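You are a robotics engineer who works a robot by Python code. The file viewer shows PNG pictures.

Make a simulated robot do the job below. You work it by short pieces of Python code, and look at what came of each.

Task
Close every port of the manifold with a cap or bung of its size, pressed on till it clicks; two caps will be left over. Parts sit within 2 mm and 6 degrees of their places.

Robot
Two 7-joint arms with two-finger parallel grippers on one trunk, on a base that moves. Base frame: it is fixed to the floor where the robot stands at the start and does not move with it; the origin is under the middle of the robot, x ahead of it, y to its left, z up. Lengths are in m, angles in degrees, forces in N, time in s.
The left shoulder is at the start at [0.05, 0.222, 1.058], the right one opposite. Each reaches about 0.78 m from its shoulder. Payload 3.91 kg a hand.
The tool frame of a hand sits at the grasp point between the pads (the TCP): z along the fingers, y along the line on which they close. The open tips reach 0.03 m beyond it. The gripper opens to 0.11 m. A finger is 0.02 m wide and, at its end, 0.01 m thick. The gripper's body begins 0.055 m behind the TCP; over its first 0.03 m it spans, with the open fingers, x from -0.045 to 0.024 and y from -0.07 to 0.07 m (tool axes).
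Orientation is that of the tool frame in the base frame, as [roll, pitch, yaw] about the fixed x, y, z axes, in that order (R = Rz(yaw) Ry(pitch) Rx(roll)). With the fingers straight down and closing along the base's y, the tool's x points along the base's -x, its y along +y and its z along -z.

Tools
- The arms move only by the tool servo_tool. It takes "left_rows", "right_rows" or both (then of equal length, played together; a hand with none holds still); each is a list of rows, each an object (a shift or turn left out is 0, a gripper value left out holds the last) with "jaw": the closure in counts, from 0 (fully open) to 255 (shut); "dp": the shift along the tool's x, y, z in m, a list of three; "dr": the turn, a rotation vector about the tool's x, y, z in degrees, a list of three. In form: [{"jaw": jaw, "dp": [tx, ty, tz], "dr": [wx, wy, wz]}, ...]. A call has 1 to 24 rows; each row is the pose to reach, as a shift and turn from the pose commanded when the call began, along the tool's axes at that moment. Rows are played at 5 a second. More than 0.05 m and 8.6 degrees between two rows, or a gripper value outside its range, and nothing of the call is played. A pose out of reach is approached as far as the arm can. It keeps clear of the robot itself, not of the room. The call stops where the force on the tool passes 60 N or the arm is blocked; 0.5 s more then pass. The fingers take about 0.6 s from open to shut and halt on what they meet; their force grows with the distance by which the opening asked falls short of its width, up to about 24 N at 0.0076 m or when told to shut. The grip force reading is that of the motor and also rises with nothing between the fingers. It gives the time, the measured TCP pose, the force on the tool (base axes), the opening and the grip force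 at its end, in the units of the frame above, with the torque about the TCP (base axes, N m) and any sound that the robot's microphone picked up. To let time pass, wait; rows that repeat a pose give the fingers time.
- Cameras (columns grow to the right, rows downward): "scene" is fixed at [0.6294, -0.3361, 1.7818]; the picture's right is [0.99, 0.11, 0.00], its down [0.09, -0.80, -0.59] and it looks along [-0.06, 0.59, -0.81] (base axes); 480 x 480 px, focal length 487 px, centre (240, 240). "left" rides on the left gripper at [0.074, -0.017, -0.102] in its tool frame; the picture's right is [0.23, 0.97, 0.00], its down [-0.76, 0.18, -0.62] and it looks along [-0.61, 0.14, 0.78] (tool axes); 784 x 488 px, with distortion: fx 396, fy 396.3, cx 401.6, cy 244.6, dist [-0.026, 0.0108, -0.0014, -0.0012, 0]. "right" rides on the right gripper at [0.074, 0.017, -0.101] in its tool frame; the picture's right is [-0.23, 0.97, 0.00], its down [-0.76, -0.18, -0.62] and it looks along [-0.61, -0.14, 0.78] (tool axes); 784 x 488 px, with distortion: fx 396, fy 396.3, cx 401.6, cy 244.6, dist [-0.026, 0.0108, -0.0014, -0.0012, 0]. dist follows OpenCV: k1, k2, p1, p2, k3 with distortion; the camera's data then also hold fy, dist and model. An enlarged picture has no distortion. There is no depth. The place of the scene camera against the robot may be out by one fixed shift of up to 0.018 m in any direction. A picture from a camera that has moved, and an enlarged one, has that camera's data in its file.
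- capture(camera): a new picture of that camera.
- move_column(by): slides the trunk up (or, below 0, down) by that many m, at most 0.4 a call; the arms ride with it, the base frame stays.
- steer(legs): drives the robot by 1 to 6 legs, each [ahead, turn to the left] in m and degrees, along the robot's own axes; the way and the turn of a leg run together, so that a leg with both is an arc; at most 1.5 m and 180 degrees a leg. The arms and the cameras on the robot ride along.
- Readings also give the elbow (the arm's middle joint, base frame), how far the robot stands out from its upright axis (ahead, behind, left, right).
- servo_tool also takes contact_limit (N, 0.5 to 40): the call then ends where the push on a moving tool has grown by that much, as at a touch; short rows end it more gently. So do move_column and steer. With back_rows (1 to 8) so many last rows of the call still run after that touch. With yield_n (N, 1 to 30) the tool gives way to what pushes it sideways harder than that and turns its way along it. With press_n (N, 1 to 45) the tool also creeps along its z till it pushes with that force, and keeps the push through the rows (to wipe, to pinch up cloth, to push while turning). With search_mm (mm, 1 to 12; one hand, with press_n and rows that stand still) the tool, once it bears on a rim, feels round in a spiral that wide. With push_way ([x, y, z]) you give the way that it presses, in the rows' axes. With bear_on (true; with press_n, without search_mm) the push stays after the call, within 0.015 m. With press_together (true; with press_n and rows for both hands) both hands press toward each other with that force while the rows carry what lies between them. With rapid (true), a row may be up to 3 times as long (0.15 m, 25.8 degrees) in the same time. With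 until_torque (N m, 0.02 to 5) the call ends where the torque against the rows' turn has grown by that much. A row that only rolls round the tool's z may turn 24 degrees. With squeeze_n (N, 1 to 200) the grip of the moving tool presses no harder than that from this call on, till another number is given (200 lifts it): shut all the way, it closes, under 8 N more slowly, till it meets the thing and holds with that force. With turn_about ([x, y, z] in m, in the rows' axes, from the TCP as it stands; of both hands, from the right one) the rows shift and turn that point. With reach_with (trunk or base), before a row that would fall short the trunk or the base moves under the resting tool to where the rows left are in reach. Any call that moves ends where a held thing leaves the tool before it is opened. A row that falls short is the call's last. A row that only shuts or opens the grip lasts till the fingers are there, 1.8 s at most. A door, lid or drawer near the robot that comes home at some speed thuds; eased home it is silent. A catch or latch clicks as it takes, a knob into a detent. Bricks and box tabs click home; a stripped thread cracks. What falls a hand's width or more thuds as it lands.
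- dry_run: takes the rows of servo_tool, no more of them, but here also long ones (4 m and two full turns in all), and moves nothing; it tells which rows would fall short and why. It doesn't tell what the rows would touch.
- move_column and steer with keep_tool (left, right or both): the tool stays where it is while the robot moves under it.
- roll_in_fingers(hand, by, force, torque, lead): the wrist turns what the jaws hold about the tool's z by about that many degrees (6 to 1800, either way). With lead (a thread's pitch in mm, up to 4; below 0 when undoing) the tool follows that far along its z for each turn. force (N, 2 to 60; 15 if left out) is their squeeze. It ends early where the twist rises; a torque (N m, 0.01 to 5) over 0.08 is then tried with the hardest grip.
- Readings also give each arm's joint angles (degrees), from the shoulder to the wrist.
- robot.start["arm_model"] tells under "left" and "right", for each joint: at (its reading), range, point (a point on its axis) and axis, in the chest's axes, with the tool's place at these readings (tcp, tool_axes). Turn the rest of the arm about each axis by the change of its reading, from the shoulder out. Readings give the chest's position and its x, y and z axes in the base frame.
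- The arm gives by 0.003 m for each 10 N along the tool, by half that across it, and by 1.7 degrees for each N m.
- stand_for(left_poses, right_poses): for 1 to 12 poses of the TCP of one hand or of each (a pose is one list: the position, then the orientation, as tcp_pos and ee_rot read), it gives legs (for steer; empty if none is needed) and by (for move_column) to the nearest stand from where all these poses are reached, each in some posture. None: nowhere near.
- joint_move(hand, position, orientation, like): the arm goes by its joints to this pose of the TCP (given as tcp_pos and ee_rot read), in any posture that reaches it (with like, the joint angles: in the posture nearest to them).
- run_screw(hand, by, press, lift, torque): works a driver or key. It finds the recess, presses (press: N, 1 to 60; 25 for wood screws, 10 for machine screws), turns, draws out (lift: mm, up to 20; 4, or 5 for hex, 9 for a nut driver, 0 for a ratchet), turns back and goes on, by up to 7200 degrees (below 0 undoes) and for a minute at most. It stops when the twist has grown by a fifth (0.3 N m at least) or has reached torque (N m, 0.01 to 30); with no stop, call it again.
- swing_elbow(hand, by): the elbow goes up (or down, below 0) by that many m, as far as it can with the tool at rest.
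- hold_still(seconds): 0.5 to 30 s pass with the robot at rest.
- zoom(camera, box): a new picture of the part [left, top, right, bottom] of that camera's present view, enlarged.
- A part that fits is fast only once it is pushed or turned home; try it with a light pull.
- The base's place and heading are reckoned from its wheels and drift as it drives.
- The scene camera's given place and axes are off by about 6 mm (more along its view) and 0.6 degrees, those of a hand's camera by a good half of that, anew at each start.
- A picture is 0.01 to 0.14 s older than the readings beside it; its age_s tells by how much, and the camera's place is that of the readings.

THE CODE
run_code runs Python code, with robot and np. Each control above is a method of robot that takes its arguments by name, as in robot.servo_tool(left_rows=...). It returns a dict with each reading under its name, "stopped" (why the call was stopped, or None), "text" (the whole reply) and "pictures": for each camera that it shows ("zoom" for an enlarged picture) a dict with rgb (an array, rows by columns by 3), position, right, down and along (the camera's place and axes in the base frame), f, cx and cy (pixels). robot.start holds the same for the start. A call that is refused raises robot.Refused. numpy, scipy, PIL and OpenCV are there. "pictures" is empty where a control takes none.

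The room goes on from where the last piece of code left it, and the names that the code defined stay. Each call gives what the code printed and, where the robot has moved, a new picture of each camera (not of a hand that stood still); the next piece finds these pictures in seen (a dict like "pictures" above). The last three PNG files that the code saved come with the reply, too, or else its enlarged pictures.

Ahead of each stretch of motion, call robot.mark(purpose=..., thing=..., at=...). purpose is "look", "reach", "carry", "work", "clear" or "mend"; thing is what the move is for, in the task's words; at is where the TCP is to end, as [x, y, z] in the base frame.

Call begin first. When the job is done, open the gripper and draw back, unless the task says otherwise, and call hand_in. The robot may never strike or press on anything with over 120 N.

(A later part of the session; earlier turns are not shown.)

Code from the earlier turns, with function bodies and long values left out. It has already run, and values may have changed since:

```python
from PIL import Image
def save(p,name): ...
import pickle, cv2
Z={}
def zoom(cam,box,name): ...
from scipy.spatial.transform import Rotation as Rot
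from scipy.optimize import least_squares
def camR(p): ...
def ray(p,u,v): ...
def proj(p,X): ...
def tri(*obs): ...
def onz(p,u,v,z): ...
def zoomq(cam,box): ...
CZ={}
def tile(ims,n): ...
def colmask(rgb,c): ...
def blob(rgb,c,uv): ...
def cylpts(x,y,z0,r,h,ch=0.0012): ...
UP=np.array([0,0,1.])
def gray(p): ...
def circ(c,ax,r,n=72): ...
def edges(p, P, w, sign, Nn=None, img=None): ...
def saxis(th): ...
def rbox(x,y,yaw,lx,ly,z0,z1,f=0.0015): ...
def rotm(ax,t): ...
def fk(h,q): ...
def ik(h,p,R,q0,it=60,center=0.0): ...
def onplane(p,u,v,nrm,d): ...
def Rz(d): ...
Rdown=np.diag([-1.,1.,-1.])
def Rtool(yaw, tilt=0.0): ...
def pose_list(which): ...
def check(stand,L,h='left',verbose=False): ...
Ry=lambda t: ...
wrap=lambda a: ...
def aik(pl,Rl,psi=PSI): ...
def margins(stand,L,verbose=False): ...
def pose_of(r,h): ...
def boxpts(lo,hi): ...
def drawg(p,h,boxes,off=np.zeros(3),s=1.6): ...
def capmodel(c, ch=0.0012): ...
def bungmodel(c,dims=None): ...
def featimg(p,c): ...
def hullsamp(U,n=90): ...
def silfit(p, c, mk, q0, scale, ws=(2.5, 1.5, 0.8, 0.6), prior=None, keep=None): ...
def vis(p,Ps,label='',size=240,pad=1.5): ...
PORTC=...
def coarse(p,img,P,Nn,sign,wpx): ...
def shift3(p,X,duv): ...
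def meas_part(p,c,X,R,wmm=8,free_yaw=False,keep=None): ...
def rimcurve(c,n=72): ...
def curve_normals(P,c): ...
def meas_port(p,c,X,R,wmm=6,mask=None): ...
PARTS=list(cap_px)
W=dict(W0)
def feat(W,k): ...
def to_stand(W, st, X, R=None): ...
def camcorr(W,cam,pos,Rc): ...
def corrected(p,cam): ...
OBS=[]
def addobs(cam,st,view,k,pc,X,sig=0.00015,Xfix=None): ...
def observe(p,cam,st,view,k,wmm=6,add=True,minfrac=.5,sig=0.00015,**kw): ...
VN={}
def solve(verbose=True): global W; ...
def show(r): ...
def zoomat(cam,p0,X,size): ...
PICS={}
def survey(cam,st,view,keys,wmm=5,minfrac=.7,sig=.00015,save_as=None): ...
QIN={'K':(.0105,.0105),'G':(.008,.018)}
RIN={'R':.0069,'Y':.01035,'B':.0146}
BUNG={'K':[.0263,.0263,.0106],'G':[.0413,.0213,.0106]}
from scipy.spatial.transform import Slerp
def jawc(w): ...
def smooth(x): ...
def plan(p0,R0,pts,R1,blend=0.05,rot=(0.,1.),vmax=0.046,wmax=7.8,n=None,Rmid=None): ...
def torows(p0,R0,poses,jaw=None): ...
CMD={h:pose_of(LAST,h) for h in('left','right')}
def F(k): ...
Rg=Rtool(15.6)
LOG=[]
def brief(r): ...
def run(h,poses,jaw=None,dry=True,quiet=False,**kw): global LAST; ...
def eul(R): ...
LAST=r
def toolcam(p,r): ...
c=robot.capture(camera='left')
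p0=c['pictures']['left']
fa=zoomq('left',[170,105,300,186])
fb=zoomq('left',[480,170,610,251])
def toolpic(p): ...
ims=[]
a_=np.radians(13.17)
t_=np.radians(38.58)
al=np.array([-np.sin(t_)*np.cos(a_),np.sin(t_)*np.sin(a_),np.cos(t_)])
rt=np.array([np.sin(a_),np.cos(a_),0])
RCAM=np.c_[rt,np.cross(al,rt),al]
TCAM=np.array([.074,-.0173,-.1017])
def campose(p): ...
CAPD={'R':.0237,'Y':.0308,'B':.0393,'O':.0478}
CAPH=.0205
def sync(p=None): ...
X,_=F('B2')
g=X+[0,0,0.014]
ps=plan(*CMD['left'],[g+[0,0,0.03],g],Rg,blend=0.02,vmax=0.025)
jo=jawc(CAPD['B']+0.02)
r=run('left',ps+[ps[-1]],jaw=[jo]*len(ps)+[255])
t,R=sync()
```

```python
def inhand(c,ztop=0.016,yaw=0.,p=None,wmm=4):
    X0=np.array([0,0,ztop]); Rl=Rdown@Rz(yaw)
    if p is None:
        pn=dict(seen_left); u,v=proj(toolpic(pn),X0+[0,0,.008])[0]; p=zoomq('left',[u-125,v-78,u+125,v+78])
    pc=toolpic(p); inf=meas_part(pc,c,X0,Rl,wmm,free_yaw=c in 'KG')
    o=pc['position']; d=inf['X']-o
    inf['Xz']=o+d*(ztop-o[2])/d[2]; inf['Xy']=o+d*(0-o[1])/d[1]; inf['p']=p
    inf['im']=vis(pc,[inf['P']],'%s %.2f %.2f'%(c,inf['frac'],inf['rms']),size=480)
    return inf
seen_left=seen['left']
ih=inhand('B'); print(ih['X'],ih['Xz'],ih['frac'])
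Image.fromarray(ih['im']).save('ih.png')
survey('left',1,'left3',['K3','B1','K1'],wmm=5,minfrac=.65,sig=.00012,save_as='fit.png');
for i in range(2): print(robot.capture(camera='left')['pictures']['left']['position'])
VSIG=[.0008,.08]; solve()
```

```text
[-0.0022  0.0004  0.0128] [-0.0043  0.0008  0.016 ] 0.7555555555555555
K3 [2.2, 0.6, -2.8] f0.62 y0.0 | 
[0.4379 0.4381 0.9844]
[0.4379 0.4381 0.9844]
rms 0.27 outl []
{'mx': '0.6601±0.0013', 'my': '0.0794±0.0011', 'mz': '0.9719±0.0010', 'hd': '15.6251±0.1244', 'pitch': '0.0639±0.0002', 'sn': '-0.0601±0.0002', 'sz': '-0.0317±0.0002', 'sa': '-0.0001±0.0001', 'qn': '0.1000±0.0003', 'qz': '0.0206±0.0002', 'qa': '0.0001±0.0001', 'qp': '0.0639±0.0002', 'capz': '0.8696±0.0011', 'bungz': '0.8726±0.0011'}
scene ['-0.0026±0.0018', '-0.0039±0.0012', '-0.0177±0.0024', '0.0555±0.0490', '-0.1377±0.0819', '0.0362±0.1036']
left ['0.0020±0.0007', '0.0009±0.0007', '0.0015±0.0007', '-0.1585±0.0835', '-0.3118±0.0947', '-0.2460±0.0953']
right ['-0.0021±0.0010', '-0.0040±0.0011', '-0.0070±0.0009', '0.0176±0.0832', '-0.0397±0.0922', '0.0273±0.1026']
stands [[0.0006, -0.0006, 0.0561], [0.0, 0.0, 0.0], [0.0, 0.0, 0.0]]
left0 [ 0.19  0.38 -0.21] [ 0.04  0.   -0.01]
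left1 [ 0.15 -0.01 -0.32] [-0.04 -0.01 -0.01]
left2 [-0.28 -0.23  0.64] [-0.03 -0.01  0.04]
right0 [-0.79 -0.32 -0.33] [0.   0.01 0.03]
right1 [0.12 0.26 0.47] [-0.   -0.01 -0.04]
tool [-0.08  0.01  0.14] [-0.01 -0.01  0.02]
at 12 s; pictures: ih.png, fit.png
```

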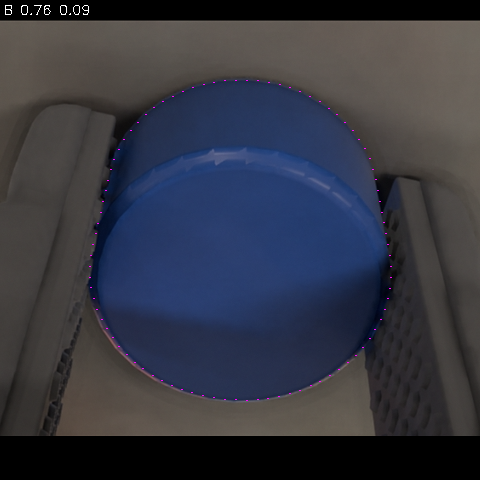

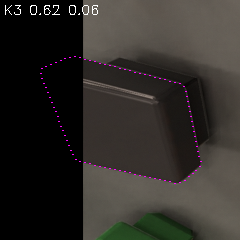

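```python
HELD=np.array([-0.003,0.0006,0.014])   # top centre of the part in the tool frame
def port_pose(k,gap,yaw=0.,length=None):
    Xp,Rp=F(k); R=Rp@Rz(yaw)@Rdown
    L=length or (CAPH if PORTC[k] in 'RYB' else BUNGL)
    return Xp-R@(HELD+[0,0,L+gap]),R
BUNGL=0.0237
ph,Ri=port_pose('S2',0.035); pp,_=port_pose('S2',0.075); print(ph,pp)
p0_,R0_=CMD['left']
robot.mark(purpose='carry',thing='blue cap',at=port_pose('S2',-0.018)[0].round(4).tolist())
ps=plan(p0_,R0_,[p0_+[0,0,.11],pp,ph],Ri,blend=[.08,.04],rot=(.12,.88)); print(len(ps))
r=run('left',ps)
t,R=sync(); print(t-ph,Rot.from_matrix(Ri.T@R).as_rotvec(degrees=True),np.array(r['left_tcp_pos'])-ph)
```

```text
[0.5198 0.1384 0.9761] [0.4877 0.1294 0.9981]
12
clock: 14.8 ; tcp_pos: [0.5195, 0.1389, 0.9756] ; ee_rot: [-179.6, 56.4, -164.2] ; wrist_force: [0.3, -0.2, 0.4] ; torque: [0.02, 0.0, -0.01] ; gripper_width: 0.0377 ; finger_force: 24.0 ; joint angles: [78.6, 36.6, -95.2, 126.1, 20.9, -100.7, 102.7] ; left joints allow a turn about the tool's z of: [320.0, -140.0] ; chest position: [0.0558, -0.0005, 1.1592] 
[-0.0017 -0.0008  0.0007] [0.2375 0.2243 0.0336] [-0.0003  0.0005 -0.0005]
at 15 s; pictures: scene, left
```

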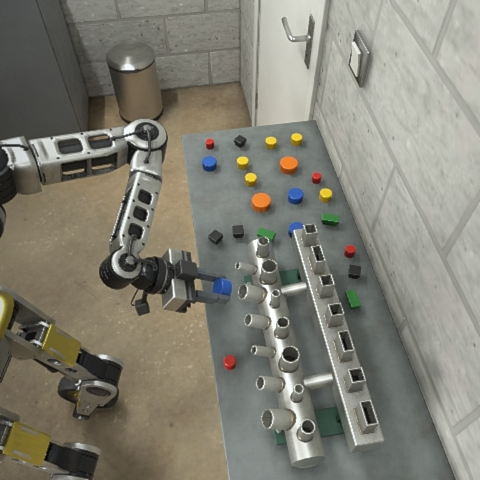

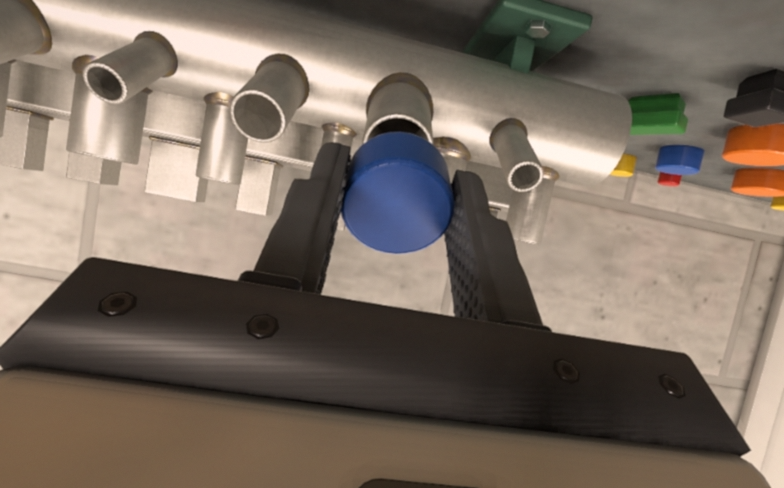

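```python
STILT=55.8
def notcolor(p,c,grow=6):
    m=cv2.dilate(colmask(p['rgb'],c),np.ones((2*grow+1,2*grow+1),np.uint8))
    return lambda P:m[np.clip(P[:,1].astype(int),0,m.shape[0]-1),np.clip(P[:,0].astype(int),0,m.shape[1]-1)]==0
survey('left',1,'left4',['S1','S3','S4','B4','O2'],wmm=5,minfrac=.65,sig=.00012,save_as='fit.png');
solve()
def truepose(view):
    o=[o for o in OBS if o['view']==view][0]; d=VN[view]
    R=Rot.from_rotvec(d[3:],degrees=True).as_matrix()@o['Rc']@RCAM.T; return o['pos']+d[:3]-R@TCAM,R
tt,Rt=truepose('left4'); Xp,Rp=F('S2'); print('port in tool',Rt.T@(Xp-tt),Rt.T@Rp[:,2])
seen_left=seen['left']; ih=inhand('B',0.014); print('held',ih['X'],ih['Xz'],ih['frac'])
p=zoomat('left',seen['left'],Xp,0.07); inf=observe(p,'left',1,'left4','S2',wmm=2,add=False,mask=notcolor(p,'B')); print('S2 direct',Rt.T@(inf['X']-tt),inf['frac'])
# scene view of the held cap
Xc=tt+Rt@ih['Xz']; ps_=zoomat('scene',seen['scene'],(Xc+Xp)/2,0.1); pc=corrected(ps_,'scene')
i2=meas_part(pc,'B',Xc,Rt@Rdown,3); o=pc['position']; d=i2['X']-o; Xh=o+d*((Xc-o)@Rt[:,1])/(d@Rt[:,1]); print('scene held in tool',Rt.T@(Xh-tt),i2['frac'])
im=cv2.resize(np.asarray(ps_['rgb']).astype(np.uint8),(960,960),interpolation=cv2.INTER_CUBIC)
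for u,v in i2['P']*2: cv2.circle(im,(int(u),int(v)),1,(255,0,255),-1)
for k in ('S1','S2','S3'):
    Xk,Rk=feat(W,k)
    for dz in (0,.035):
        for u,v in proj(pc,circ(Xk-Rk[:,2]*dz,Rk[:,2],RIN[PORTC[k]]+.002,48))*2: cv2.circle(im,(int(u),int(v)),1,(255,0,0),-1)
Image.fromarray(im).save('sc.png'); Image.fromarray(np.hstack([ih['im'],cv2.resize(inf['im'],(480,480))])).save('ih.png')
```

```text
S1 [-1.5, 2.3, 0.0] f0.94 s0.023 | S3 [-1.1, 2.3, 0.0] f0.92 s0.022 | S4 [-0.8, 2.4, 0.1] f0.83 s0.037 | B4 [2.7, -4.9, 0.0] f0.00  | O2 [-10.8, 4.7, -10.7] f0.52  | 
rms 0.27 outl []
{'mx': '0.6601±0.0010', 'my': '0.0794±0.0010', 'mz': '0.9729±0.0008', 'hd': '15.6650±0.1005', 'pitch': '0.0639±0.0001', 'sn': '-0.0601±0.0002', 'sz': '-0.0317±0.0002', 'sa': '-0.0001±0.0001', 'qn': '0.1000±0.0002', 'qz': '0.0206±0.0002', 'qa': '0.0001±0.0001', 'qp': '0.0639±0.0001', 'capz': '0.8706±0.0008', 'bungz': '0.8736±0.0008'}
scene ['-0.0024±0.0015', '-0.0044±0.0011', '-0.0181±0.0020', '0.0456±0.0477', '-0.1534±0.0717', '0.0019±0.0842']
left ['0.0020±0.0007', '0.0007±0.0006', '0.0009±0.0006', '-0.1788±0.0830', '-0.3136±0.0826', '-0.2744±0.0656']
right ['-0.0023±0.0009', '-0.0035±0.0010', '-0.0075±0.0009', '0.0089±0.0828', '-0.0267±0.0812', '0.0011±0.0856']
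stands [[0.0004, -0.0007, 0.0477], [0.0, 0.0, 0.0], [0.0, 0.0, 0.0]]
left1 [ 0.39 -0.28 -0.15] [-0.04 -0.02 -0.01]
left2 [-0.13 -0.48  1.08] [-0.02 -0.02  0.04]
left4 [-0.33  0.54 -1.14] [-0.02  0.03  0.01]
right0 [-0.71 -0.32 -0.29] [0.   0.01 0.04]
right1 [0.06 0.23 0.48] [-0.   -0.01 -0.04]
tool [-0.49  0.09  0.4 ] [-0.01 -0.01  0.02]
port in tool [-0.0056  0.0004  0.0701] [-0.0076 -0.0044 -1.    ]
held [-0.0017  0.0001  0.0125] [-0.0027  0.0003  0.014 ] 0.7888888888888889
S2 direct [-0.0069 -0.0002  0.0693] 0.3888888888888889
scene held in tool [-0.0018  0.0003  0.0117] 0.5555555555555556
at 15 s; pictures: fit.png, sc.png, ih.png
```

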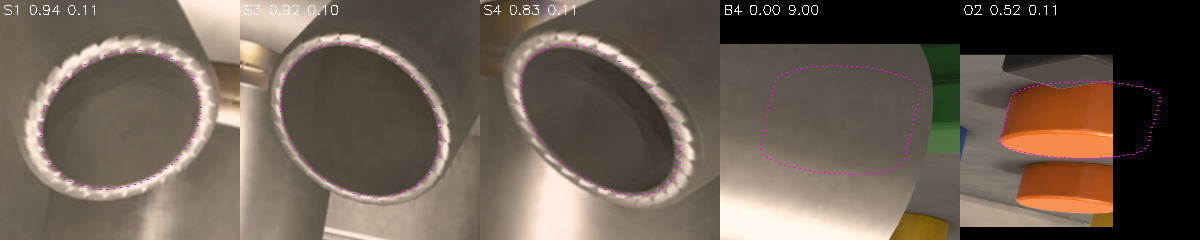

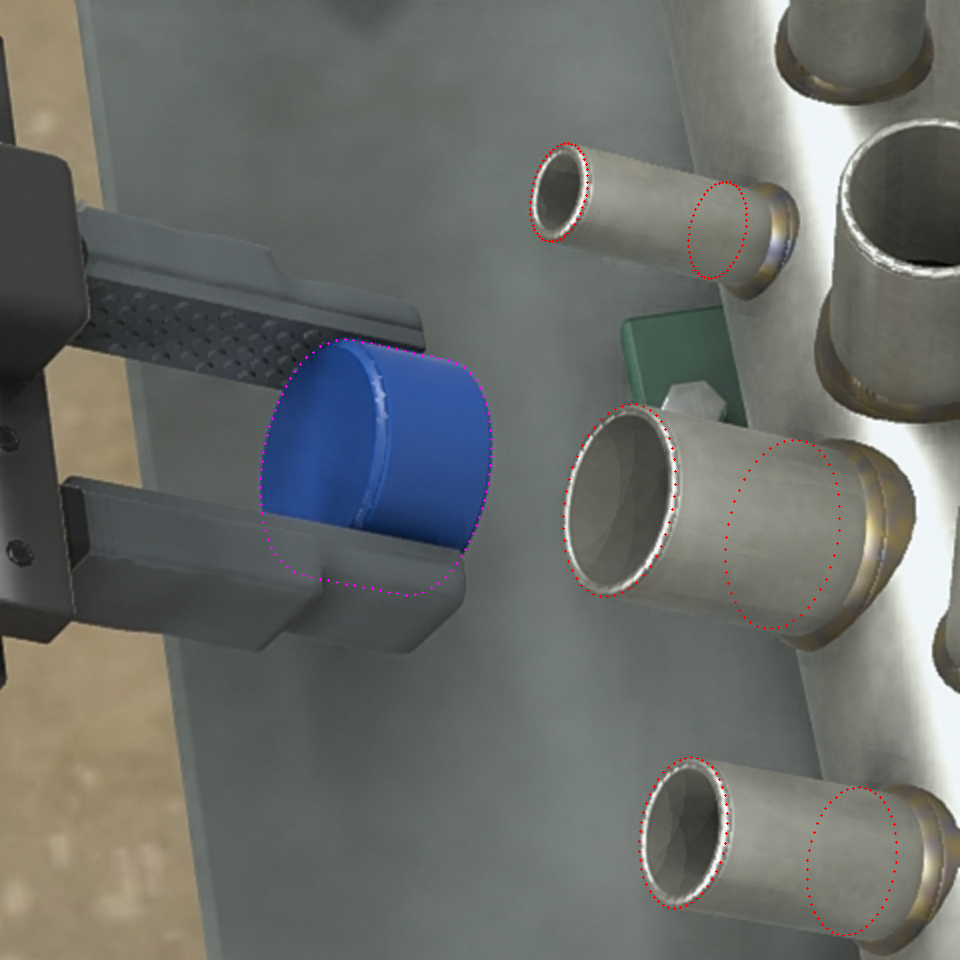

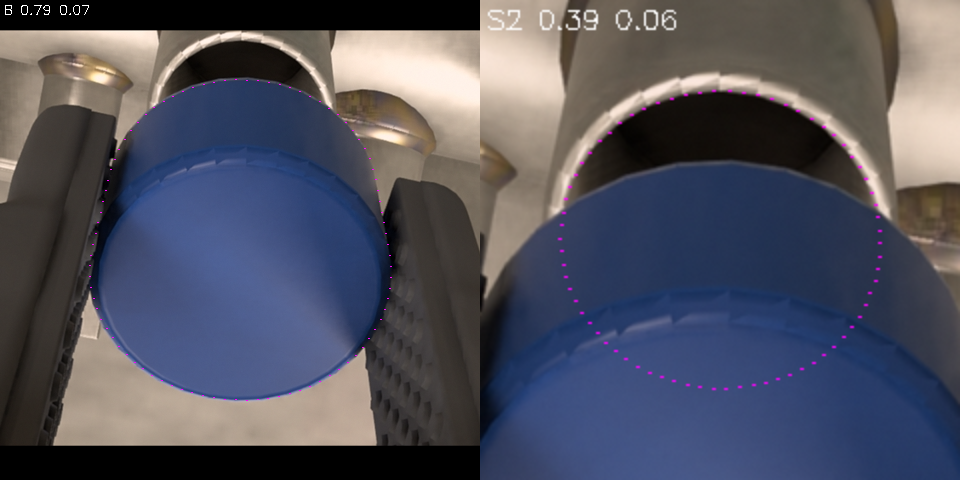

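```python
HELD=np.array([-0.0017,0.0001,0.0125])
def aligned(view,k,gap,yaw=0.,L=None):
    # commanded pose that puts the held part on the port's axis, from what that view measured
    tt,Rt=truepose(view); pt,Rw=port_pose(k,gap,yaw,L)
    pc,Rc=VIEWCMD[view]
    return pc+Rc@(Rt.T@(pt-tt)),Rc@(Rt.T@Rw)
VIEWCMD={'left4':CMD['left']}
p1,R1=aligned('left4','S2',0.005); print(CMD['left'][1].T@(p1-CMD['left'][0]))
r=run('left',plan(*CMD['left'],[p1],R1,vmax=.02))
VIEWCMD['left5']=CMD['left']
survey('left',1,'left5',['S1','S3','S4'],wmm=5,minfrac=.65,sig=.00012,save_as='fit.png'); solve(False)
tt,Rt=truepose('left5'); Xp,Rp=F('S2'); print('port in tool',Rt.T@(Xp-tt),Rt.T@Rp[:,2], VN['left5'])
ps_=zoomat('scene',seen['scene'],Xp,0.1); pc=corrected(ps_,'scene'); Xc=tt+Rt@HELD
i2=meas_part(pc,'B',Xc,Rt@Rdown,3); o=pc['position']; d=i2['X']-o; Xh=o+d*((Xc-o)@Rt[:,1])/(d@Rt[:,1]); print('scene held in tool',Rt.T@(Xh-tt),i2['frac'])
Image.fromarray(vis(pc,[i2['P']],size=700,pad=2.5)).save('sc.png')
```

```text
[-0.0042  0.0001  0.0321]
clock: 16.1 ; tcp_pos: [0.548, 0.1466, 0.962] ; ee_rot: [-179.8, 56.2, -163.8] ; wrist_force: [0.4, 0.2, 0.5] ; torque: [-0.01, 0.04, -0.05] ; gripper_width: 0.0377 ; finger_force: 23.7 ; joint angles: [77.3, 37.1, -95.4, 120.0, 19.4, -94.9, 100.9] ; left joints allow a turn about the tool's z of: [310.0, -140.0] ; chest position: [0.0559, -0.0005, 1.1592] 
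S1 [0.2, 1.6, -0.0] f0.93 s0.010 | S3 [1.2, 1.8, -0.0] f0.90 s0.013 | S4 [1.8, 2.0, 0.1] f0.78 s0.022 | 
port in tool [-0.0016  0.0002  0.0375] [-0.0073  0.0015 -1.    ] [-0.0005 -0.0008 -0.0008  0.0032  0.0254 -0.0241]
scene held in tool [-0.0013  0.0001  0.0113] 0.5444444444444444
at 16 s; pictures: scene, left, fit.png, sc.png
```

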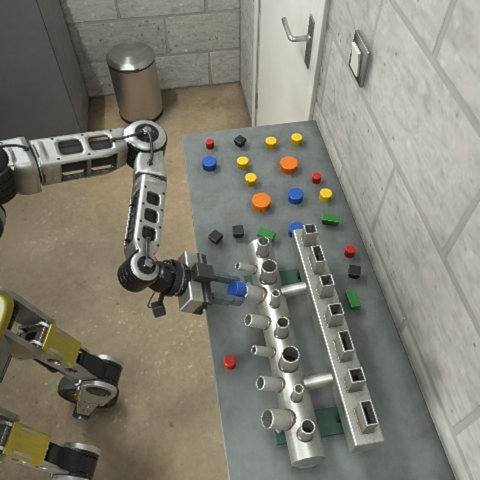

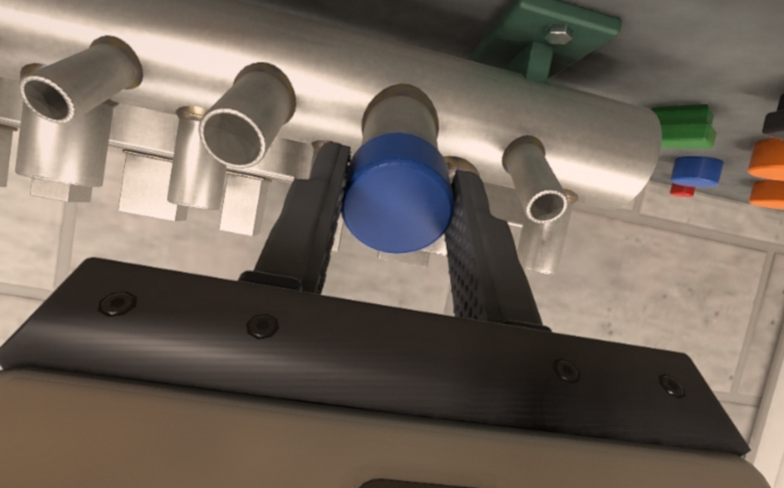

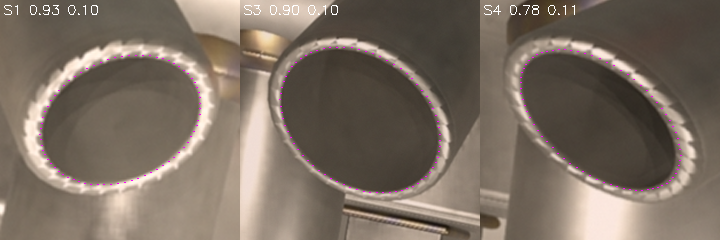

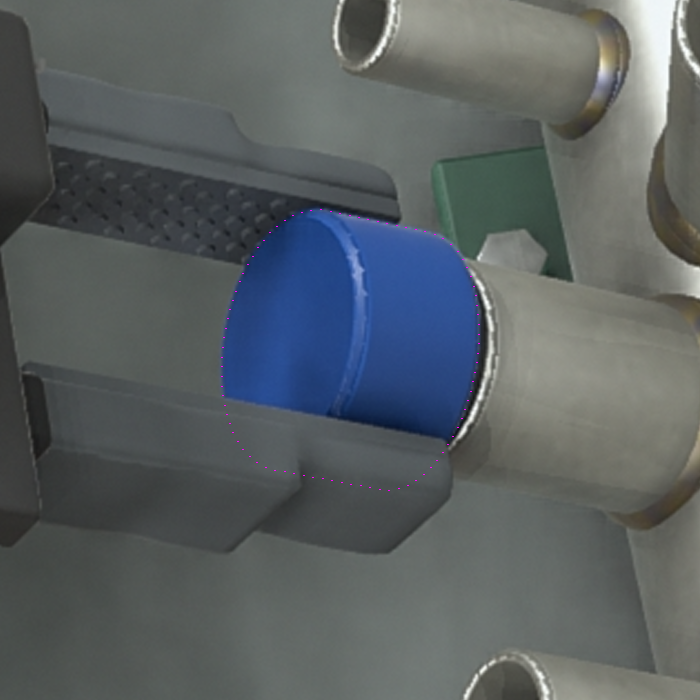

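```python
robot.mark(purpose='work',thing='blue cap',at=port_pose('S2',-0.018)[0].round(4).tolist())
p1,R1=aligned('left5','S2',-0.019); pa,Ra=CMD['left']
ps=[(pa+(p1-pa)*f,Ra) for f in np.linspace(0,1,9)[1:]]
r=run('left',ps,contact_limit=8)
def depth(k,r=None):
    t,R=sync(); Xp,Rp=F(k); L=CAPH if PORTC[k] in 'RYB' else BUNGL
    return ((Xp-(t+R@(HELD+[0,0,L])))@Rp*1000).round(1)
print(depth('S2'),np.array(r['left_wrist_force'])@Ra, r['text'])
```

```text
clock: 18.0 ; tcp_pos: [0.565, 0.1517, 0.9496] ; ee_rot: [-179.6, 56.2, -163.7] ; wrist_force: [-3.3, -1.3, 1.8] ; torque: [-0.03, 0.04, 0.02] ; gripper_width: 0.0377 ; finger_force: 24.6 ; joint angles: [77.0, 37.0, -96.9, 115.7, 18.4, -90.4, 100.8] ; left joints allow a turn about the tool's z of: [310.0, -140.0] ; chest position: [0.0541, -0.0001, 1.1613] 
[-0.4 -1.  17.3] [ 0.4769 -0.3419 -3.9339] clock: 18.0
left_tcp_pos: [0.565, 0.1517, 0.9496]
left_ee_rot: [-179.6, 56.2, -163.7]
left_wrist_force: [-3.3, -1.3, 1.8]
left_torque: [-0.03, 0.04, 0.02]
left_gripper_width: 0.0377
left_finger_force: 24.6
left_joint angles: [77.0, 37.0, -96.9, 115.7, 18.4, -90.4, 100.8]
left_elbow: [0.3456, 0.3861, 1.1013]
right_tcp_pos: [0.3311, -0.3707, 1.0905]
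right_ee_rot: [180.0, 0.1, 180.0]
right_wrist_force: [-0.1, -0.2, -0.6]
right_torque: [0.02, -0.01, -0.01]
right_gripper_width: 0.11
right_finger_force: 0.0
right_joint angles: [126.2, 92.2, -98.3, 127.4, 106.7, -112.7, 38.6]
right_elbow: [0.1166, -0.5197, 1.1645]
left joints allow a turn about the tool's z of: [310.0, -140.0]
trunk travel left (down, up): [-0.403, 0.08]
robot x, y, heading: [0.0555, -0.0013, 0.0]
stands out: [0.547, 0.293, 0.446, 0.582]
chest position: [0.0541, -0.0001, 1.1613]
chest axes: [[1.0, 0.0001, 0.0006], [-0.0001, 1.0, 0.0002], [-0.0006, -0.0002, 1.0]]
at 18 s; pictures: scene, left
```

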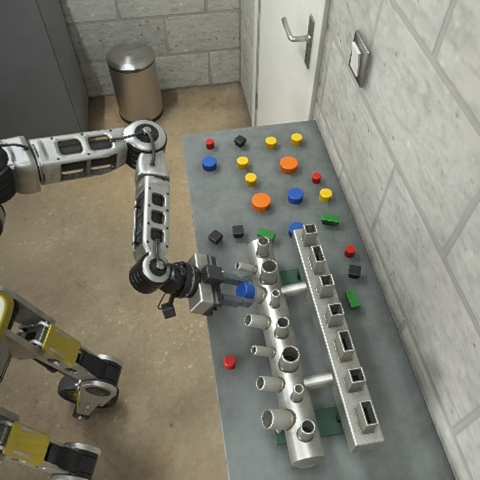

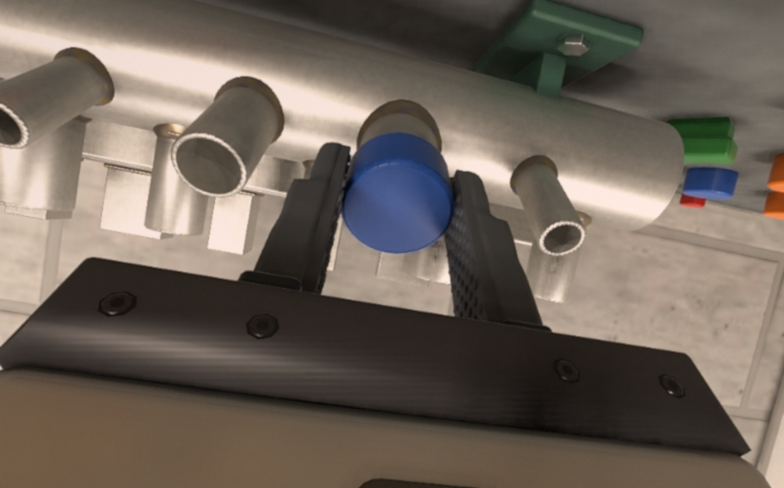

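```python
r=run('left',[CMD['left']]*5,press_n=20)
print(depth('S2'),np.array(r['left_wrist_force'])@Ra, r['text'].split('\n')[-3:], [k for k in r if k not in LOG[0]])
seen_left=robot.capture(camera='left')['pictures']['left']; ih=inhand('B',0.0125); print('held',ih['X'],ih['Xz'],ih['frac'])
```

```text
clock: 19.1 ; tcp_pos: [0.5662, 0.1512, 0.9478] ; ee_rot: [179.9, 56.4, -164.5] ; wrist_force: [-17.6, -1.1, 8.3] ; mean force: [-12.65, -0.75, 7.31] ; torque: [0.11, 0.03, 0.05] ; gripper_width: 0.0377 ; finger_force: 24.4 ; joint angles: [76.8, 36.9, -96.9, 114.9, 18.3, -89.7, 100.3] ; left joints allow a turn about the tool's z of: [310.0, -140.0] ; chest position: [0.0535, -0.0006, 1.1595] ; heard: snap 
[-0.2 -0.1 20. ] [  2.7375   3.784  -18.9221] ['chest position: [0.0535, -0.0006, 1.1595]', 'chest axes: [[1.0, 0.0002, 0.0027], [-0.0002, 1.0, 0.0004], [-0.0027, -0.0004, 1.0]]', 'heard: snap'] ['left_mean force', 'right_mean force', "left joints allow a turn about the tool's z of", 'heard']
held [-0.0014  0.      0.0118] [-0.0019  0.0001  0.0125] 0.8333333333333334
at 19 s; pictures: scene, 196_zoom.png
```

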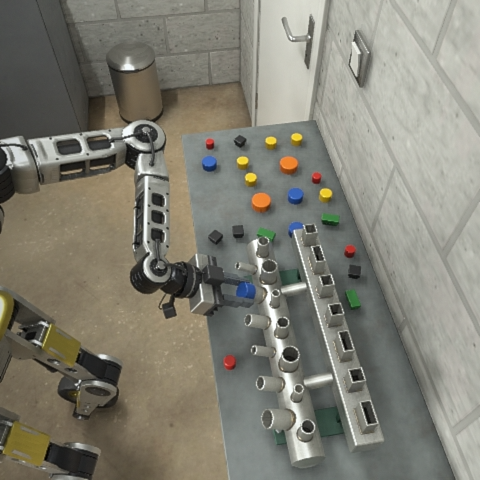

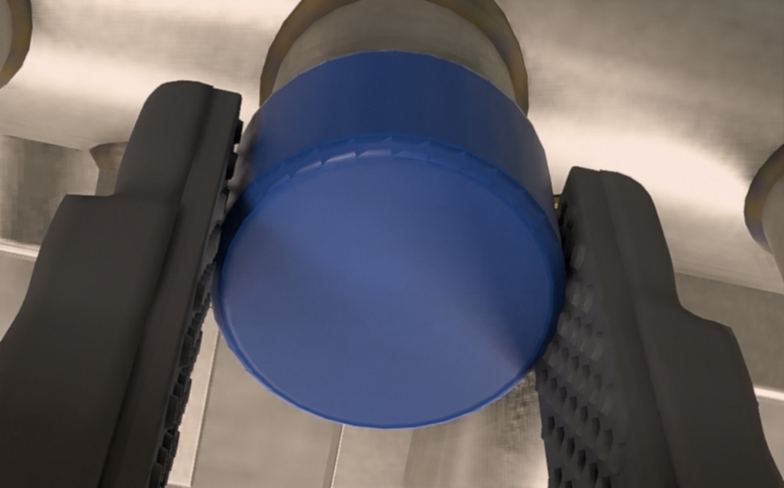

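```python
pa,Ra=CMD['left']
q=(pa-Ra[:,2]*0.004,Ra)
r=run('left',[q,q,q])
print(depth('S2'),np.array(r['left_mean force'])@Ra)
```

```text
clock: 19.8 ; tcp_pos: [0.5664, 0.1513, 0.9477] ; ee_rot: [180.0, 56.4, -164.4] ; wrist_force: [-6.2, -0.7, 3.4] ; mean force: [-7.57, -1.16, 3.81] ; torque: [0.03, -0.01, -0.04] ; gripper_width: 0.038 ; finger_force: 23.5 ; joint angles: [76.8, 37.0, -96.8, 115.3, 18.2, -90.0, 100.4] ; left joints allow a turn about the tool's z of: [310.0, -140.0] ; chest position: [0.054, 0.0002, 1.1602] 
[-0.2 -0.2 20.2] [ 1.0349  0.9199 -8.4409]
at 20 s; pictures: scene
```

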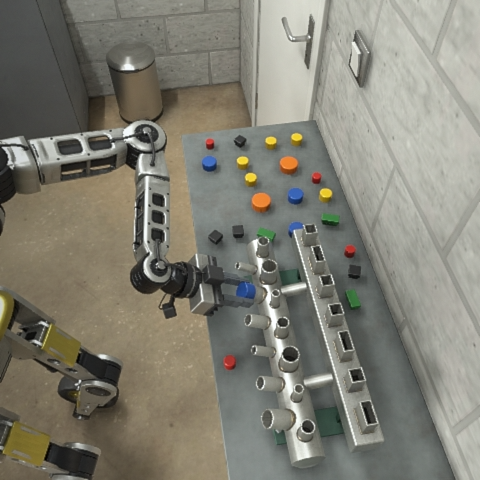

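```python
pa,Ra=CMD['left']
q=(pa-Ra[:,2]*0.004,Ra)
r=run('left',[q,q,q])
print(depth('S2'),np.array(r['left_mean force'])@Ra)
VIEWCMD['left6']=CMD['left']
survey('left',1,'left6',['S1','S3'],wmm=5,minfrac=.65,sig=.00012,save_as='fit.png'); solve(False)
tt,Rt=truepose('left6'); Xp,Rp=F('S2'); print('port in tool',Rt.T@(Xp-tt),Rt.T@Rp[:,2], VN['left6'])
ih=inhand('B',0.0125); print('held',ih['X'],ih['Xz'],ih['frac'])
```

```text
clock: 20.5 ; tcp_pos: [0.5664, 0.1513, 0.9477] ; ee_rot: [180.0, 56.3, -164.4] ; wrist_force: [-1.9, -1.1, -1.1] ; mean force: [-2.06, -1.29, 0.08] ; torque: [-0.06, -0.05, -0.1] ; gripper_width: 0.0379 ; finger_force: 24.0 ; joint angles: [76.7, 37.2, -96.7, 115.5, 18.1, -89.9, 100.3] ; left joints allow a turn about the tool's z of: [310.0, -140.0] ; chest position: [0.0539, -0.0014, 1.1617] 
[-0.2 -0.1 20.2] [ 1.2227 -0.6891 -1.986 ]
S1 [-0.2, -0.7, 0.0] f0.92 s0.006 | S3 [0.5, -0.5, -0.0] f0.92 s0.015 | 
port in tool [-0.0017 -0.      0.0137] [-0.0075 -0.0025 -1.    ] [-0.0005 -0.0002  0.0004  0.0217 -0.0042  0.0003]
held [-0.0015  0.      0.0115] [-0.0022  0.0001  0.0125] 0.8
at 21 s; pictures: scene, fit.png
```

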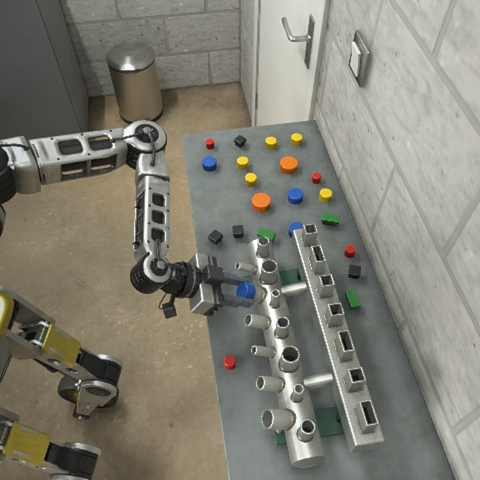

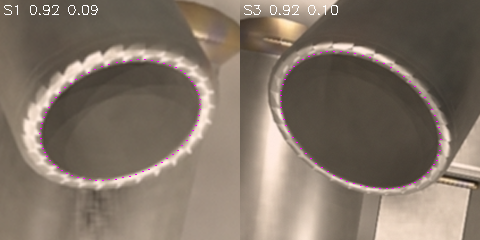

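```python
pa,Ra=CMD['left']
q=(pa-Ra[:,2]*0.0035,Ra)
r=run('left',[q,q,q])
print(depth('S2'),np.array(r['left_mean force'])@Ra)
```

```text
clock: 21.2 ; tcp_pos: [0.5664, 0.1513, 0.9478] ; ee_rot: [-179.9, 56.1, -164.4] ; wrist_force: [3.6, -1.8, -6.4] ; mean force: [4.14, -1.37, -5.98] ; torque: [-0.04, -0.1, -0.14] ; gripper_width: 0.0379 ; finger_force: 23.6 ; joint angles: [76.8, 37.2, -96.6, 115.7, 18.3, -90.1, 100.3] ; left joints allow a turn about the tool's z of: [310.0, -140.0] ; chest position: [0.055, 0.0001, 1.1616] 
[-0.8  0.8 20.4] [ 2.9758 -2.4376  6.323 ]
at 21 s; pictures: scene
```

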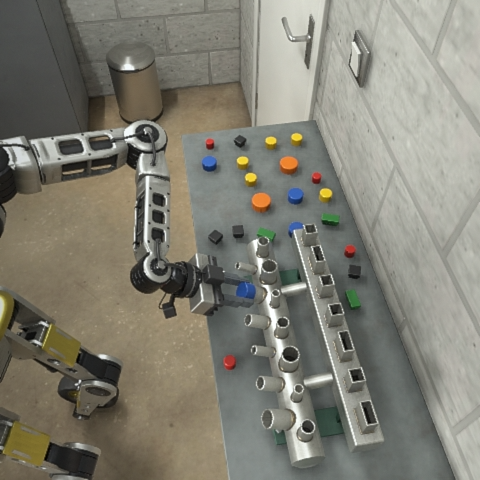

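```python
DONE={'S2':'B2'}; GONE={'B2'}
def cylcloud(c,ax,r,L,n=20,m=6,fill=True):
    pts=[circ(c-ax*d,ax,r,n) for d in np.linspace(0,L,m)]
    if fill: pts+=[circ(c,ax,r/2,8),c[None]]
    return np.vstack(pts)
def boxcloud(c,R,lx,ly,L,step=.004):
    xs=np.linspace(-lx/2,lx/2,max(2,int(lx/step)+1)); ys=np.linspace(-ly/2,ly/2,max(2,int(ly/step)+1)); zs=np.linspace(-L,0,max(2,int(L/step/2)+1))
    G=np.array([(x,y,z) for x in xs for y in ys for z in zs if z==0 or abs(x)>lx/2-1e-9 or abs(y)>ly/2-1e-9]); return G@R.T+c
def obstacles(skip=()):
    O={}
    for k,c in PORTC.items():
        if k in skip: continue
        X,R=F(k); ax=R[:,2]
        if c in RIN:
            O[k]=cylcloud(X,ax,RIN[c]+.002,.045)
            if k in DONE: O[k]=np.vstack([O[k],cylcloud(X+ax*.0025,ax,CAPD[c]/2,.021)])
        else:
            O[k]=boxcloud(X,R,2*QIN[c][0]+.004,2*QIN[c][1]+.004,.05)
            if k in DONE: O[k]=np.vstack([O[k],boxcloud(X+ax*.011,R,2*QIN[c][0]+.0055,2*QIN[c][1]+.0055,.011)])
    X,R=F('T4'); O['pipe']=cylcloud(X-UP*.0727+R[:,1]*.24,R[:,1],.031,.48,30,80)
    X,R=F('Q4'); O['beam']=boxcloud(X-UP*.045,R,.042,.48,.06,.006)
    for k in PARTS:
        if k in GONE or k in skip: continue
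        X,R=F(k); O[k]=boxcloud(X,R,*BUNG[k[0]][:2],.024) if k[0] in 'KG' else cylcloud(X,UP,CAPD[k[0]]/2,.021,m=3)
    return O
WALLN=0.925
def gboxes(w,held=None):
    h=w/2; B={'f1':((-.01,h,.012),(.01,h+.01,.03)),'f2':((-.01,-h-.01,.012),(.01,-h,.03)),'F1':((-.012,h,-.055),(.012,h+.015,.012)),'F2':((-.012,-h-.015,-.055),(.012,-h,.012)),
     'body':((-.024,-.06,-.097),(.024,.06,-.055)),'box':((-.045,-.016,-.097),(-.024,.016,-.056)),'cam':((.058,-.036,-.13),(.096,0.,-.093)),'brk':((.03,-.022,-.135),(.07,0,-.108))}
    if held: r=held[0]; B['part']=((HELD[0]-r,-held[1],HELD[2]),(HELD[0]+r,held[1],HELD[2]+.024))
    return B
def clearance(poses,w,skip=(),held=None,sub=4,top=3):
    O=obstacles(skip); names=np.concatenate([[k]*len(v) for k,v in O.items()]); Pts=np.vstack(list(O.values())); best={}
    nW=F('T4')[1][:,0]; wall=F('T4')[0]@nW+WALLOFF; ztab=W['capz']-CAPH; edge=F('T4')[0]@nW-0.14
    ws=w if hasattr(w,'__len__') else [w]*len(poses); fine=[(poses[0][0],poses[0][1],ws[0])]
    for (pa,Ra),(pb,Rb),wa,wb in zip(poses[:-1],poses[1:],ws[:-1],ws[1:]):
        S=Slerp([0,1],Rot.from_matrix([Ra,Rb]))
        fine+=[(pa+(pb-pa)*t,S(t).as_matrix(),max(wa,wb)) for t in np.linspace(0,1,sub+1)[1:]]
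    def put(key,d):
        if d<best.get(key,9): best[key]=d
    for p,R,ww in fine:
        Lc=(Pts-p)@R
        for nm,(lo,hi) in gboxes(ww,held).items():
            d=np.linalg.norm(np.maximum(np.maximum(np.array(lo)-Lc,Lc-np.array(hi)),0),axis=1); i=d.argmin(); put((nm,str(names[i])),d[i])
            C=boxpts(lo,hi)@R.T+p; put((nm,'wall'),wall-(C@nW).max())
            on=C@nW>edge
            if on.any() and nm!='part': put((nm,'bench'),C[on,2].min()-ztab)
        for nm,r,z0,z1 in (('flange',.042,-.13,-.095),('wrist',.052,-.24,-.135)):
            d=np.hypot(np.maximum(np.hypot(Lc[:,0],Lc[:,1])-r,0),np.maximum(np.maximum(z0-Lc[:,2],Lc[:,2]-z1),0)); i=d.argmin(); put((nm,str(names[i])),d[i])
            C=np.vstack([circ(p+R[:,2]*z,R[:,2],r,24) for z in (z0,z1)]); put((nm,'wall'),wall-(C@nW).max())
    return [(k,round(float(v)*1000,1)) for k,v in sorted(best.items(),key=lambda kv:kv[1]) if not(k[1]=='bench' and k[0] in('f1','f2') and v>0.003)][:top]
nW=F('T4')[1][:,0]; aW=F('T4')[1][:,1]
z1c=corrected(Z['z1'],'scene')
for uv in [(349,25),(479,330),(28,60),(85,479)]:
    Xb=onz(z1c,*uv,W['capz']-CAPH); print((Xb-F('T4')[0])@nW,(Xb-F('T4')[0])@aW)
WALLOFF=0.262
for k in PARTS: print(k,((F(k)[0]-F('T4')[0])@F('T4')[1]).round(4),end=' ')
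print()
X,_=F('R4')
for yw in (0,8,15.6,24,32,40):
    for tilt in (0,5):
        R=Rtool(yw,tilt); g=X-R[:,2]*0.017
        print(yw,tilt,clearance([(g+[0,0,.06],R),(g,R)],.04,skip=['R4']))
```

```text
0.2576112434481697 0.6876632239955726
0.26805455442298404 0.2186167441885599
-0.13795084933371216 0.6897731894901002
-0.1394996954785862 0.11762180671671266
R1 [-0.063   0.6274 -0.1022] R2 [ 0.1977  0.451  -0.1022] R3 [ 0.2148  0.2083 -0.1022] R4 [-0.1048 -0.0159 -0.1022] Y1 [ 0.106   0.6027 -0.1022] Y2 [ 0.1801  0.6046 -0.1022] Y3 [ 0.0151  0.5381 -0.1022] Y4 [ 0.0257  0.4734 -0.1022] Y5 [ 0.2053  0.388  -0.1022] B1 [-0.0745  0.5508 -0.1022] B2 [-0.0414  0.4219 -0.1022] B3 [ 0.1285  0.3989 -0.1022] B4 [ 0.1058  0.2894 -0.1022] O1 [ 0.136   0.5092 -0.1022] O2 [ 0.0379  0.3918 -0.1022] K1 [ 0.021   0.6193 -0.0992] K2 [-0.0912  0.2977 -0.0992] K3 [-0.0359  0.3059 -0.0992] K4 [ 0.2061  0.1489 -0.0992] G1 [ 0.1936  0.3051 -0.0992] G2 [ 0.0289  0.2846 -0.0992] G3 [ 0.1806  0.0799 -0.0992] 
0 0 [(('box', 'S4'), 1.9), (('body', 'S3'), 5.7), (('F1', 'S3'), 20.8)]
0 5 [(('box', 'S4'), 8.9), (('body', 'S3'), 11.4), (('F1', 'S3'), 21.3)]
8 0 [(('box', 'S4'), 2.1), (('body', 'S3'), 11.7), (('F1', 'S3'), 23.7)]
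8 5 [(('box', 'S4'), 9.1), (('body', 'S3'), 17.8), (('F1', 'bench'), 24.4)]
15.6 0 [(('box', 'S4'), 1.3), (('body', 'S3'), 17.9), (('F1', 'bench'), 25.5)]
15.6 5 [(('box', 'S4'), 8.6), (('body', 'S3'), 24.2), (('F1', 'bench'), 24.4)]
24 0 [(('box', 'S4'), 0.0), (('body', 'S4'), 15.1), (('F2', 'S4'), 24.9)]
24 5 [(('box', 'S4'), 7.3), (('body', 'S5'), 21.1), (('F1', 'bench'), 24.4)]
32 0 [(('box', 'S4'), 4.1), (('body', 'S4'), 11.2), (('F2', 'S4'), 21.1)]
32 5 [(('box', 'S4'), 7.0), (('body', 'S4'), 17.7), (('F2', 'S4'), 21.6)]
40 0 [(('body', 'S4'), 6.6), (('box', 'S4'), 9.3), (('F2', 'S4'), 16.4)]
40 5 [(('box', 'S4'), 10.7), (('body', 'S4'), 12.9), (('F2', 'S4'), 17.0)]
at 21 s; pictures: none, as the robot has not moved
```

```python
_feat0=feat
SEAT={'R':.0023,'Y':.0023,'B':.0023,'K':.0106,'G':.0106}
def feat(W,k):
    if k[0]=='c':
        X,R=_feat0(W,k[1:]); c=PORTC[k[1:]]
        return X+R[:,2]*SEAT[c],(R@Rz(90) if c=='G' else R)
    return _feat0(W,k)
def observe(p,cam,st,view,k,wmm=6,add=True,minfrac=.5,sig=0.00015,**kw):
    pc=corrected(p,cam); X,R=to_stand(W,st,*feat(W,k))
    if k in PORTC: inf=meas_port(pc,PORTC[k],X,R,wmm,**kw)
    else:
        c=PORTC[k[1:]] if k[0]=='c' else k[0]
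        inf=meas_part(pc,c,X,R,wmm,free_yaw=c in 'KG',**kw)
        if k[0]=='c': sig=max(sig,.0003)
    inf['d']=(inf['X']-X)@camR(pc)*1000
    if add and inf['frac']>=minfrac: addobs(cam,st,view,k,pc,inf['X'],sig)
    inf['im']=vis(pc,[inf['P']],'%s %.2f %.2f'%(k,inf['frac'],inf['rms'])); return inf
def localize(view):
    g=[o for o in OBS if o['view']==view]; o=g[0]; pos,Rc=camcorr(W,'left',o['pos'],o['Rc'])
    X=to_stand(W,o['st'],np.array([feat(W,o['k'])[0] for o in g])); xy=np.array([o['xy'] for o in g]); sg=np.array([o['sig'] for o in g])[:,None]
    sp=np.array([VSIG[0]]*3+[VSIG[1]]*3)
    def f(d):
        c=(X-pos-d[:3])@(Rot.from_rotvec(d[3:],degrees=True).as_matrix()@Rc); r=((c[:,:2]-xy*c[:,2:])/sg).ravel()
        return np.r_[r/(1+(r/3)**2)**.25,d/sp]
    s=least_squares(f,np.zeros(6),x_scale=sp); VN[view]=s.x
    print(view,'shift',(s.x[:3]*1000).round(1),s.x[3:].round(2),'res',{o['k']:(e*o['sig']*1000).round(2).tolist() for o,e in zip(g,s.fun[:-6].reshape(-1,2))})
NV=[6]
def newview():
    NV[0]+=1; v='left%d'%NV[0]; VIEWCMD[v]=CMD['left']; return v
def partname(k): return {'R':'red cap','Y':'yellow cap','B':'blue cap','K':'square bung','G':'oblong bung'}[k[0]]
def release(k,w):
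    robot.mark(purpose='clear',thing=partname(PORTC[k]),at=CMD['left'][0].round(4).tolist())
    r=run('left',[CMD['left']],jaw=jawc(w),dry=False,quiet=True)
    t,R=sync(); CMD['left']=(t,R); print('released, width',r['left_gripper_width'],'force',r['left_wrist_force'])
def check(ps,w,skip=(),held=None,lim=4.):
    c=clearance([CMD['left']]+ps,w,skip,held); print(len(ps),'rows; clear',c)
    if c[0][1]<lim: raise RuntimeError('too close')
release('S2',CAPD['B']+0.014)
X,_=F('R4'); Rg=Rtool(38); g=X+[0,0,0.017]+Rg[:,0]*0.001; p0_,R0_=CMD['left']
ps=plan(p0_,R0_,[p0_-R0_[:,2]*0.06,g+[0,0,.10]-nW*.02,g+[0,0,.06]],Rg,blend=[.035,.04],rot=(.15,.92))
check(ps,.052,skip=['R4'])
robot.mark(purpose='reach',thing='red cap',at=g.round(4).tolist())
r=run('left',ps,jaw=[None]*3+[jawc(.04)]*(len(ps)-3)); t,R=sync(); print(t-ps[-1][0])
```

```text
released, width 0.0542 force [0.1, 0.1, 0.2]
11 rows; clear [(('f1', 'S2'), 5.0), (('F1', 'S2'), 5.6), (('f2', 'S2'), 7.2)]
clock: 25.3 ; tcp_pos: [0.5616, 0.0361, 0.9491] ; ee_rot: [179.8, 0.1, -141.4] ; wrist_force: [-0.3, 1.0, 0.6] ; torque: [0.02, -0.02, 0.02] ; gripper_width: 0.0399 ; finger_force: 0.2 ; joint angles: [76.1, 12.1, -72.6, 73.3, 72.7, -99.7, 96.2] ; left joints allow a turn about the tool's z of: [270.0, -80.0] ; chest position: [0.0556, -0.0002, 1.1632] 
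[-0.0027  0.001   0.0022]
at 25 s; pictures: scene, left
```

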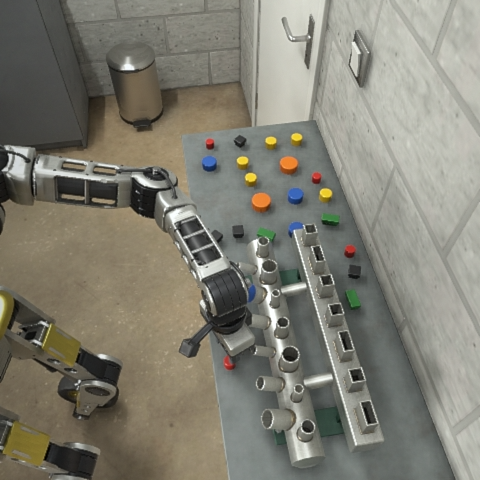

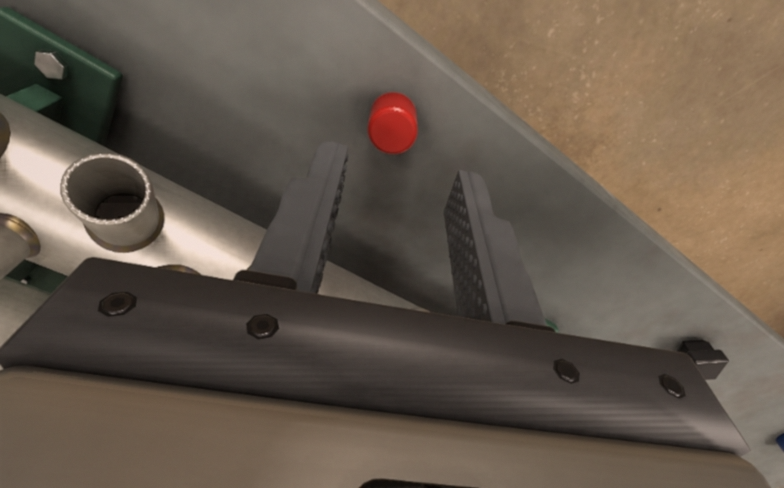

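```python
v=newview(); survey('left',1,v,['R4','S5','K2'],wmm=5,minfrac=.65,sig=.00012,save_as='fit.png'); solve()
def corrected_cmd(view,pt,Rw):
    tt,Rt=truepose(view); pc,Rc=VIEWCMD[view]
    return pc+Rc@(Rt.T@(pt-tt)),Rc@(Rt.T@Rw)
tt,Rt=truepose(v); X,_=F('R4'); print('cap in tool',Rt.T@(X-tt))
g=X+[0,0,0.0165]+Rg[:,0]*0.001
print(clearance([(tt,Rt),(g,Rg)],.04,skip=['R4']))
p1,R1=corrected_cmd(v,g,Rg)
ps=plan(*CMD['left'],[p1+[0,0,0.035],p1],R1,blend=0.015,vmax=0.025,rot=(0,.5))
r=run('left',ps+[ps[-1]],jaw=[None]*len(ps)+[255]); t,R=sync(); print(t-g)
ih=inhand('R',0.0165); print('held',ih['X'],ih['Xz'],ih['frac']); Image.fromarray(ih['im']).save('ih.png')
```

```text
R4 [-0.3, -0.2, -1.0] f0.97  | S5 [-0.4, -0.3, -0.0] f0.85 s0.028 | 
rms 0.27 outl []
{'mx': '0.6601±0.0009', 'my': '0.0794±0.0009', 'mz': '0.9735±0.0006', 'hd': '15.6817±0.0875', 'pitch': '0.0639±0.0001', 'sn': '-0.0600±0.0001', 'sz': '-0.0317±0.0002', 'sa': '-0.0001±0.0001', 'qn': '0.0999±0.0002', 'qz': '0.0206±0.0002', 'qa': '0.0001±0.0001', 'qp': '0.0639±0.0001', 'capz': '0.8712±0.0007', 'bungz': '0.8742±0.0006'}
scene ['-0.0024±0.0014', '-0.0047±0.0010', '-0.0180±0.0017', '0.0429±0.0450', '-0.1556±0.0668', '-0.0150±0.0742']
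left ['0.0019±0.0007', '0.0008±0.0006', '0.0006±0.0005', '-0.2011±0.0787', '-0.3079±0.0744', '-0.2760±0.0473']
right ['-0.0022±0.0009', '-0.0032±0.0009', '-0.0076±0.0008', '0.0018±0.0821', '-0.0146±0.0759', '-0.0140±0.0761']
stands [[0.0005, -0.0004, 0.0567], [0.0, 0.0, 0.0], [0.0, 0.0, 0.0]]
left5 [-0.29 -0.79 -0.96] [-0.    0.03 -0.03]
left6 [-0.5  -0.31  0.4 ] [ 0.02 -0.   -0.  ]
left7 [0.04 0.29 0.03] [ 0.03 -0.   -0.02]
right0 [-0.74 -0.43 -0.24] [-0.    0.01  0.03]
right1 [0.12 0.34 0.46] [-0.   -0.01 -0.03]
tool [-0.45  0.22  0.71] [-0.01 -0.01  0.02]
cap in tool [-0.0022 -0.0033  0.0793]
[(('box', 'S4'), 7.8), (('body', 'S4'), 8.3), (('F2', 'S4'), 18.6)]
clock: 27.2 ; tcp_pos: [0.5654, 0.0344, 0.887] ; ee_rot: [-179.9, -0.2, -142.0] ; wrist_force: [-0.7, 0.3, 0.5] ; torque: [0.03, -0.01, -0.02] ; gripper_width: 0.0226 ; finger_force: 24.3 ; joint angles: [71.5, 11.5, -76.5, 69.7, 69.8, -92.3, 93.7] ; left joints allow a turn about the tool's z of: [260.0, -80.0] ; chest position: [0.0554, -0.0002, 1.1613] 
[-0.0001 -0.0008 -0.0009]
held [-0.0003  0.      0.0175] [ 0.0003 -0.0001  0.0165] 0.7555555555555555
at 27 s; pictures: scene, left, fit.png, ih.png
```

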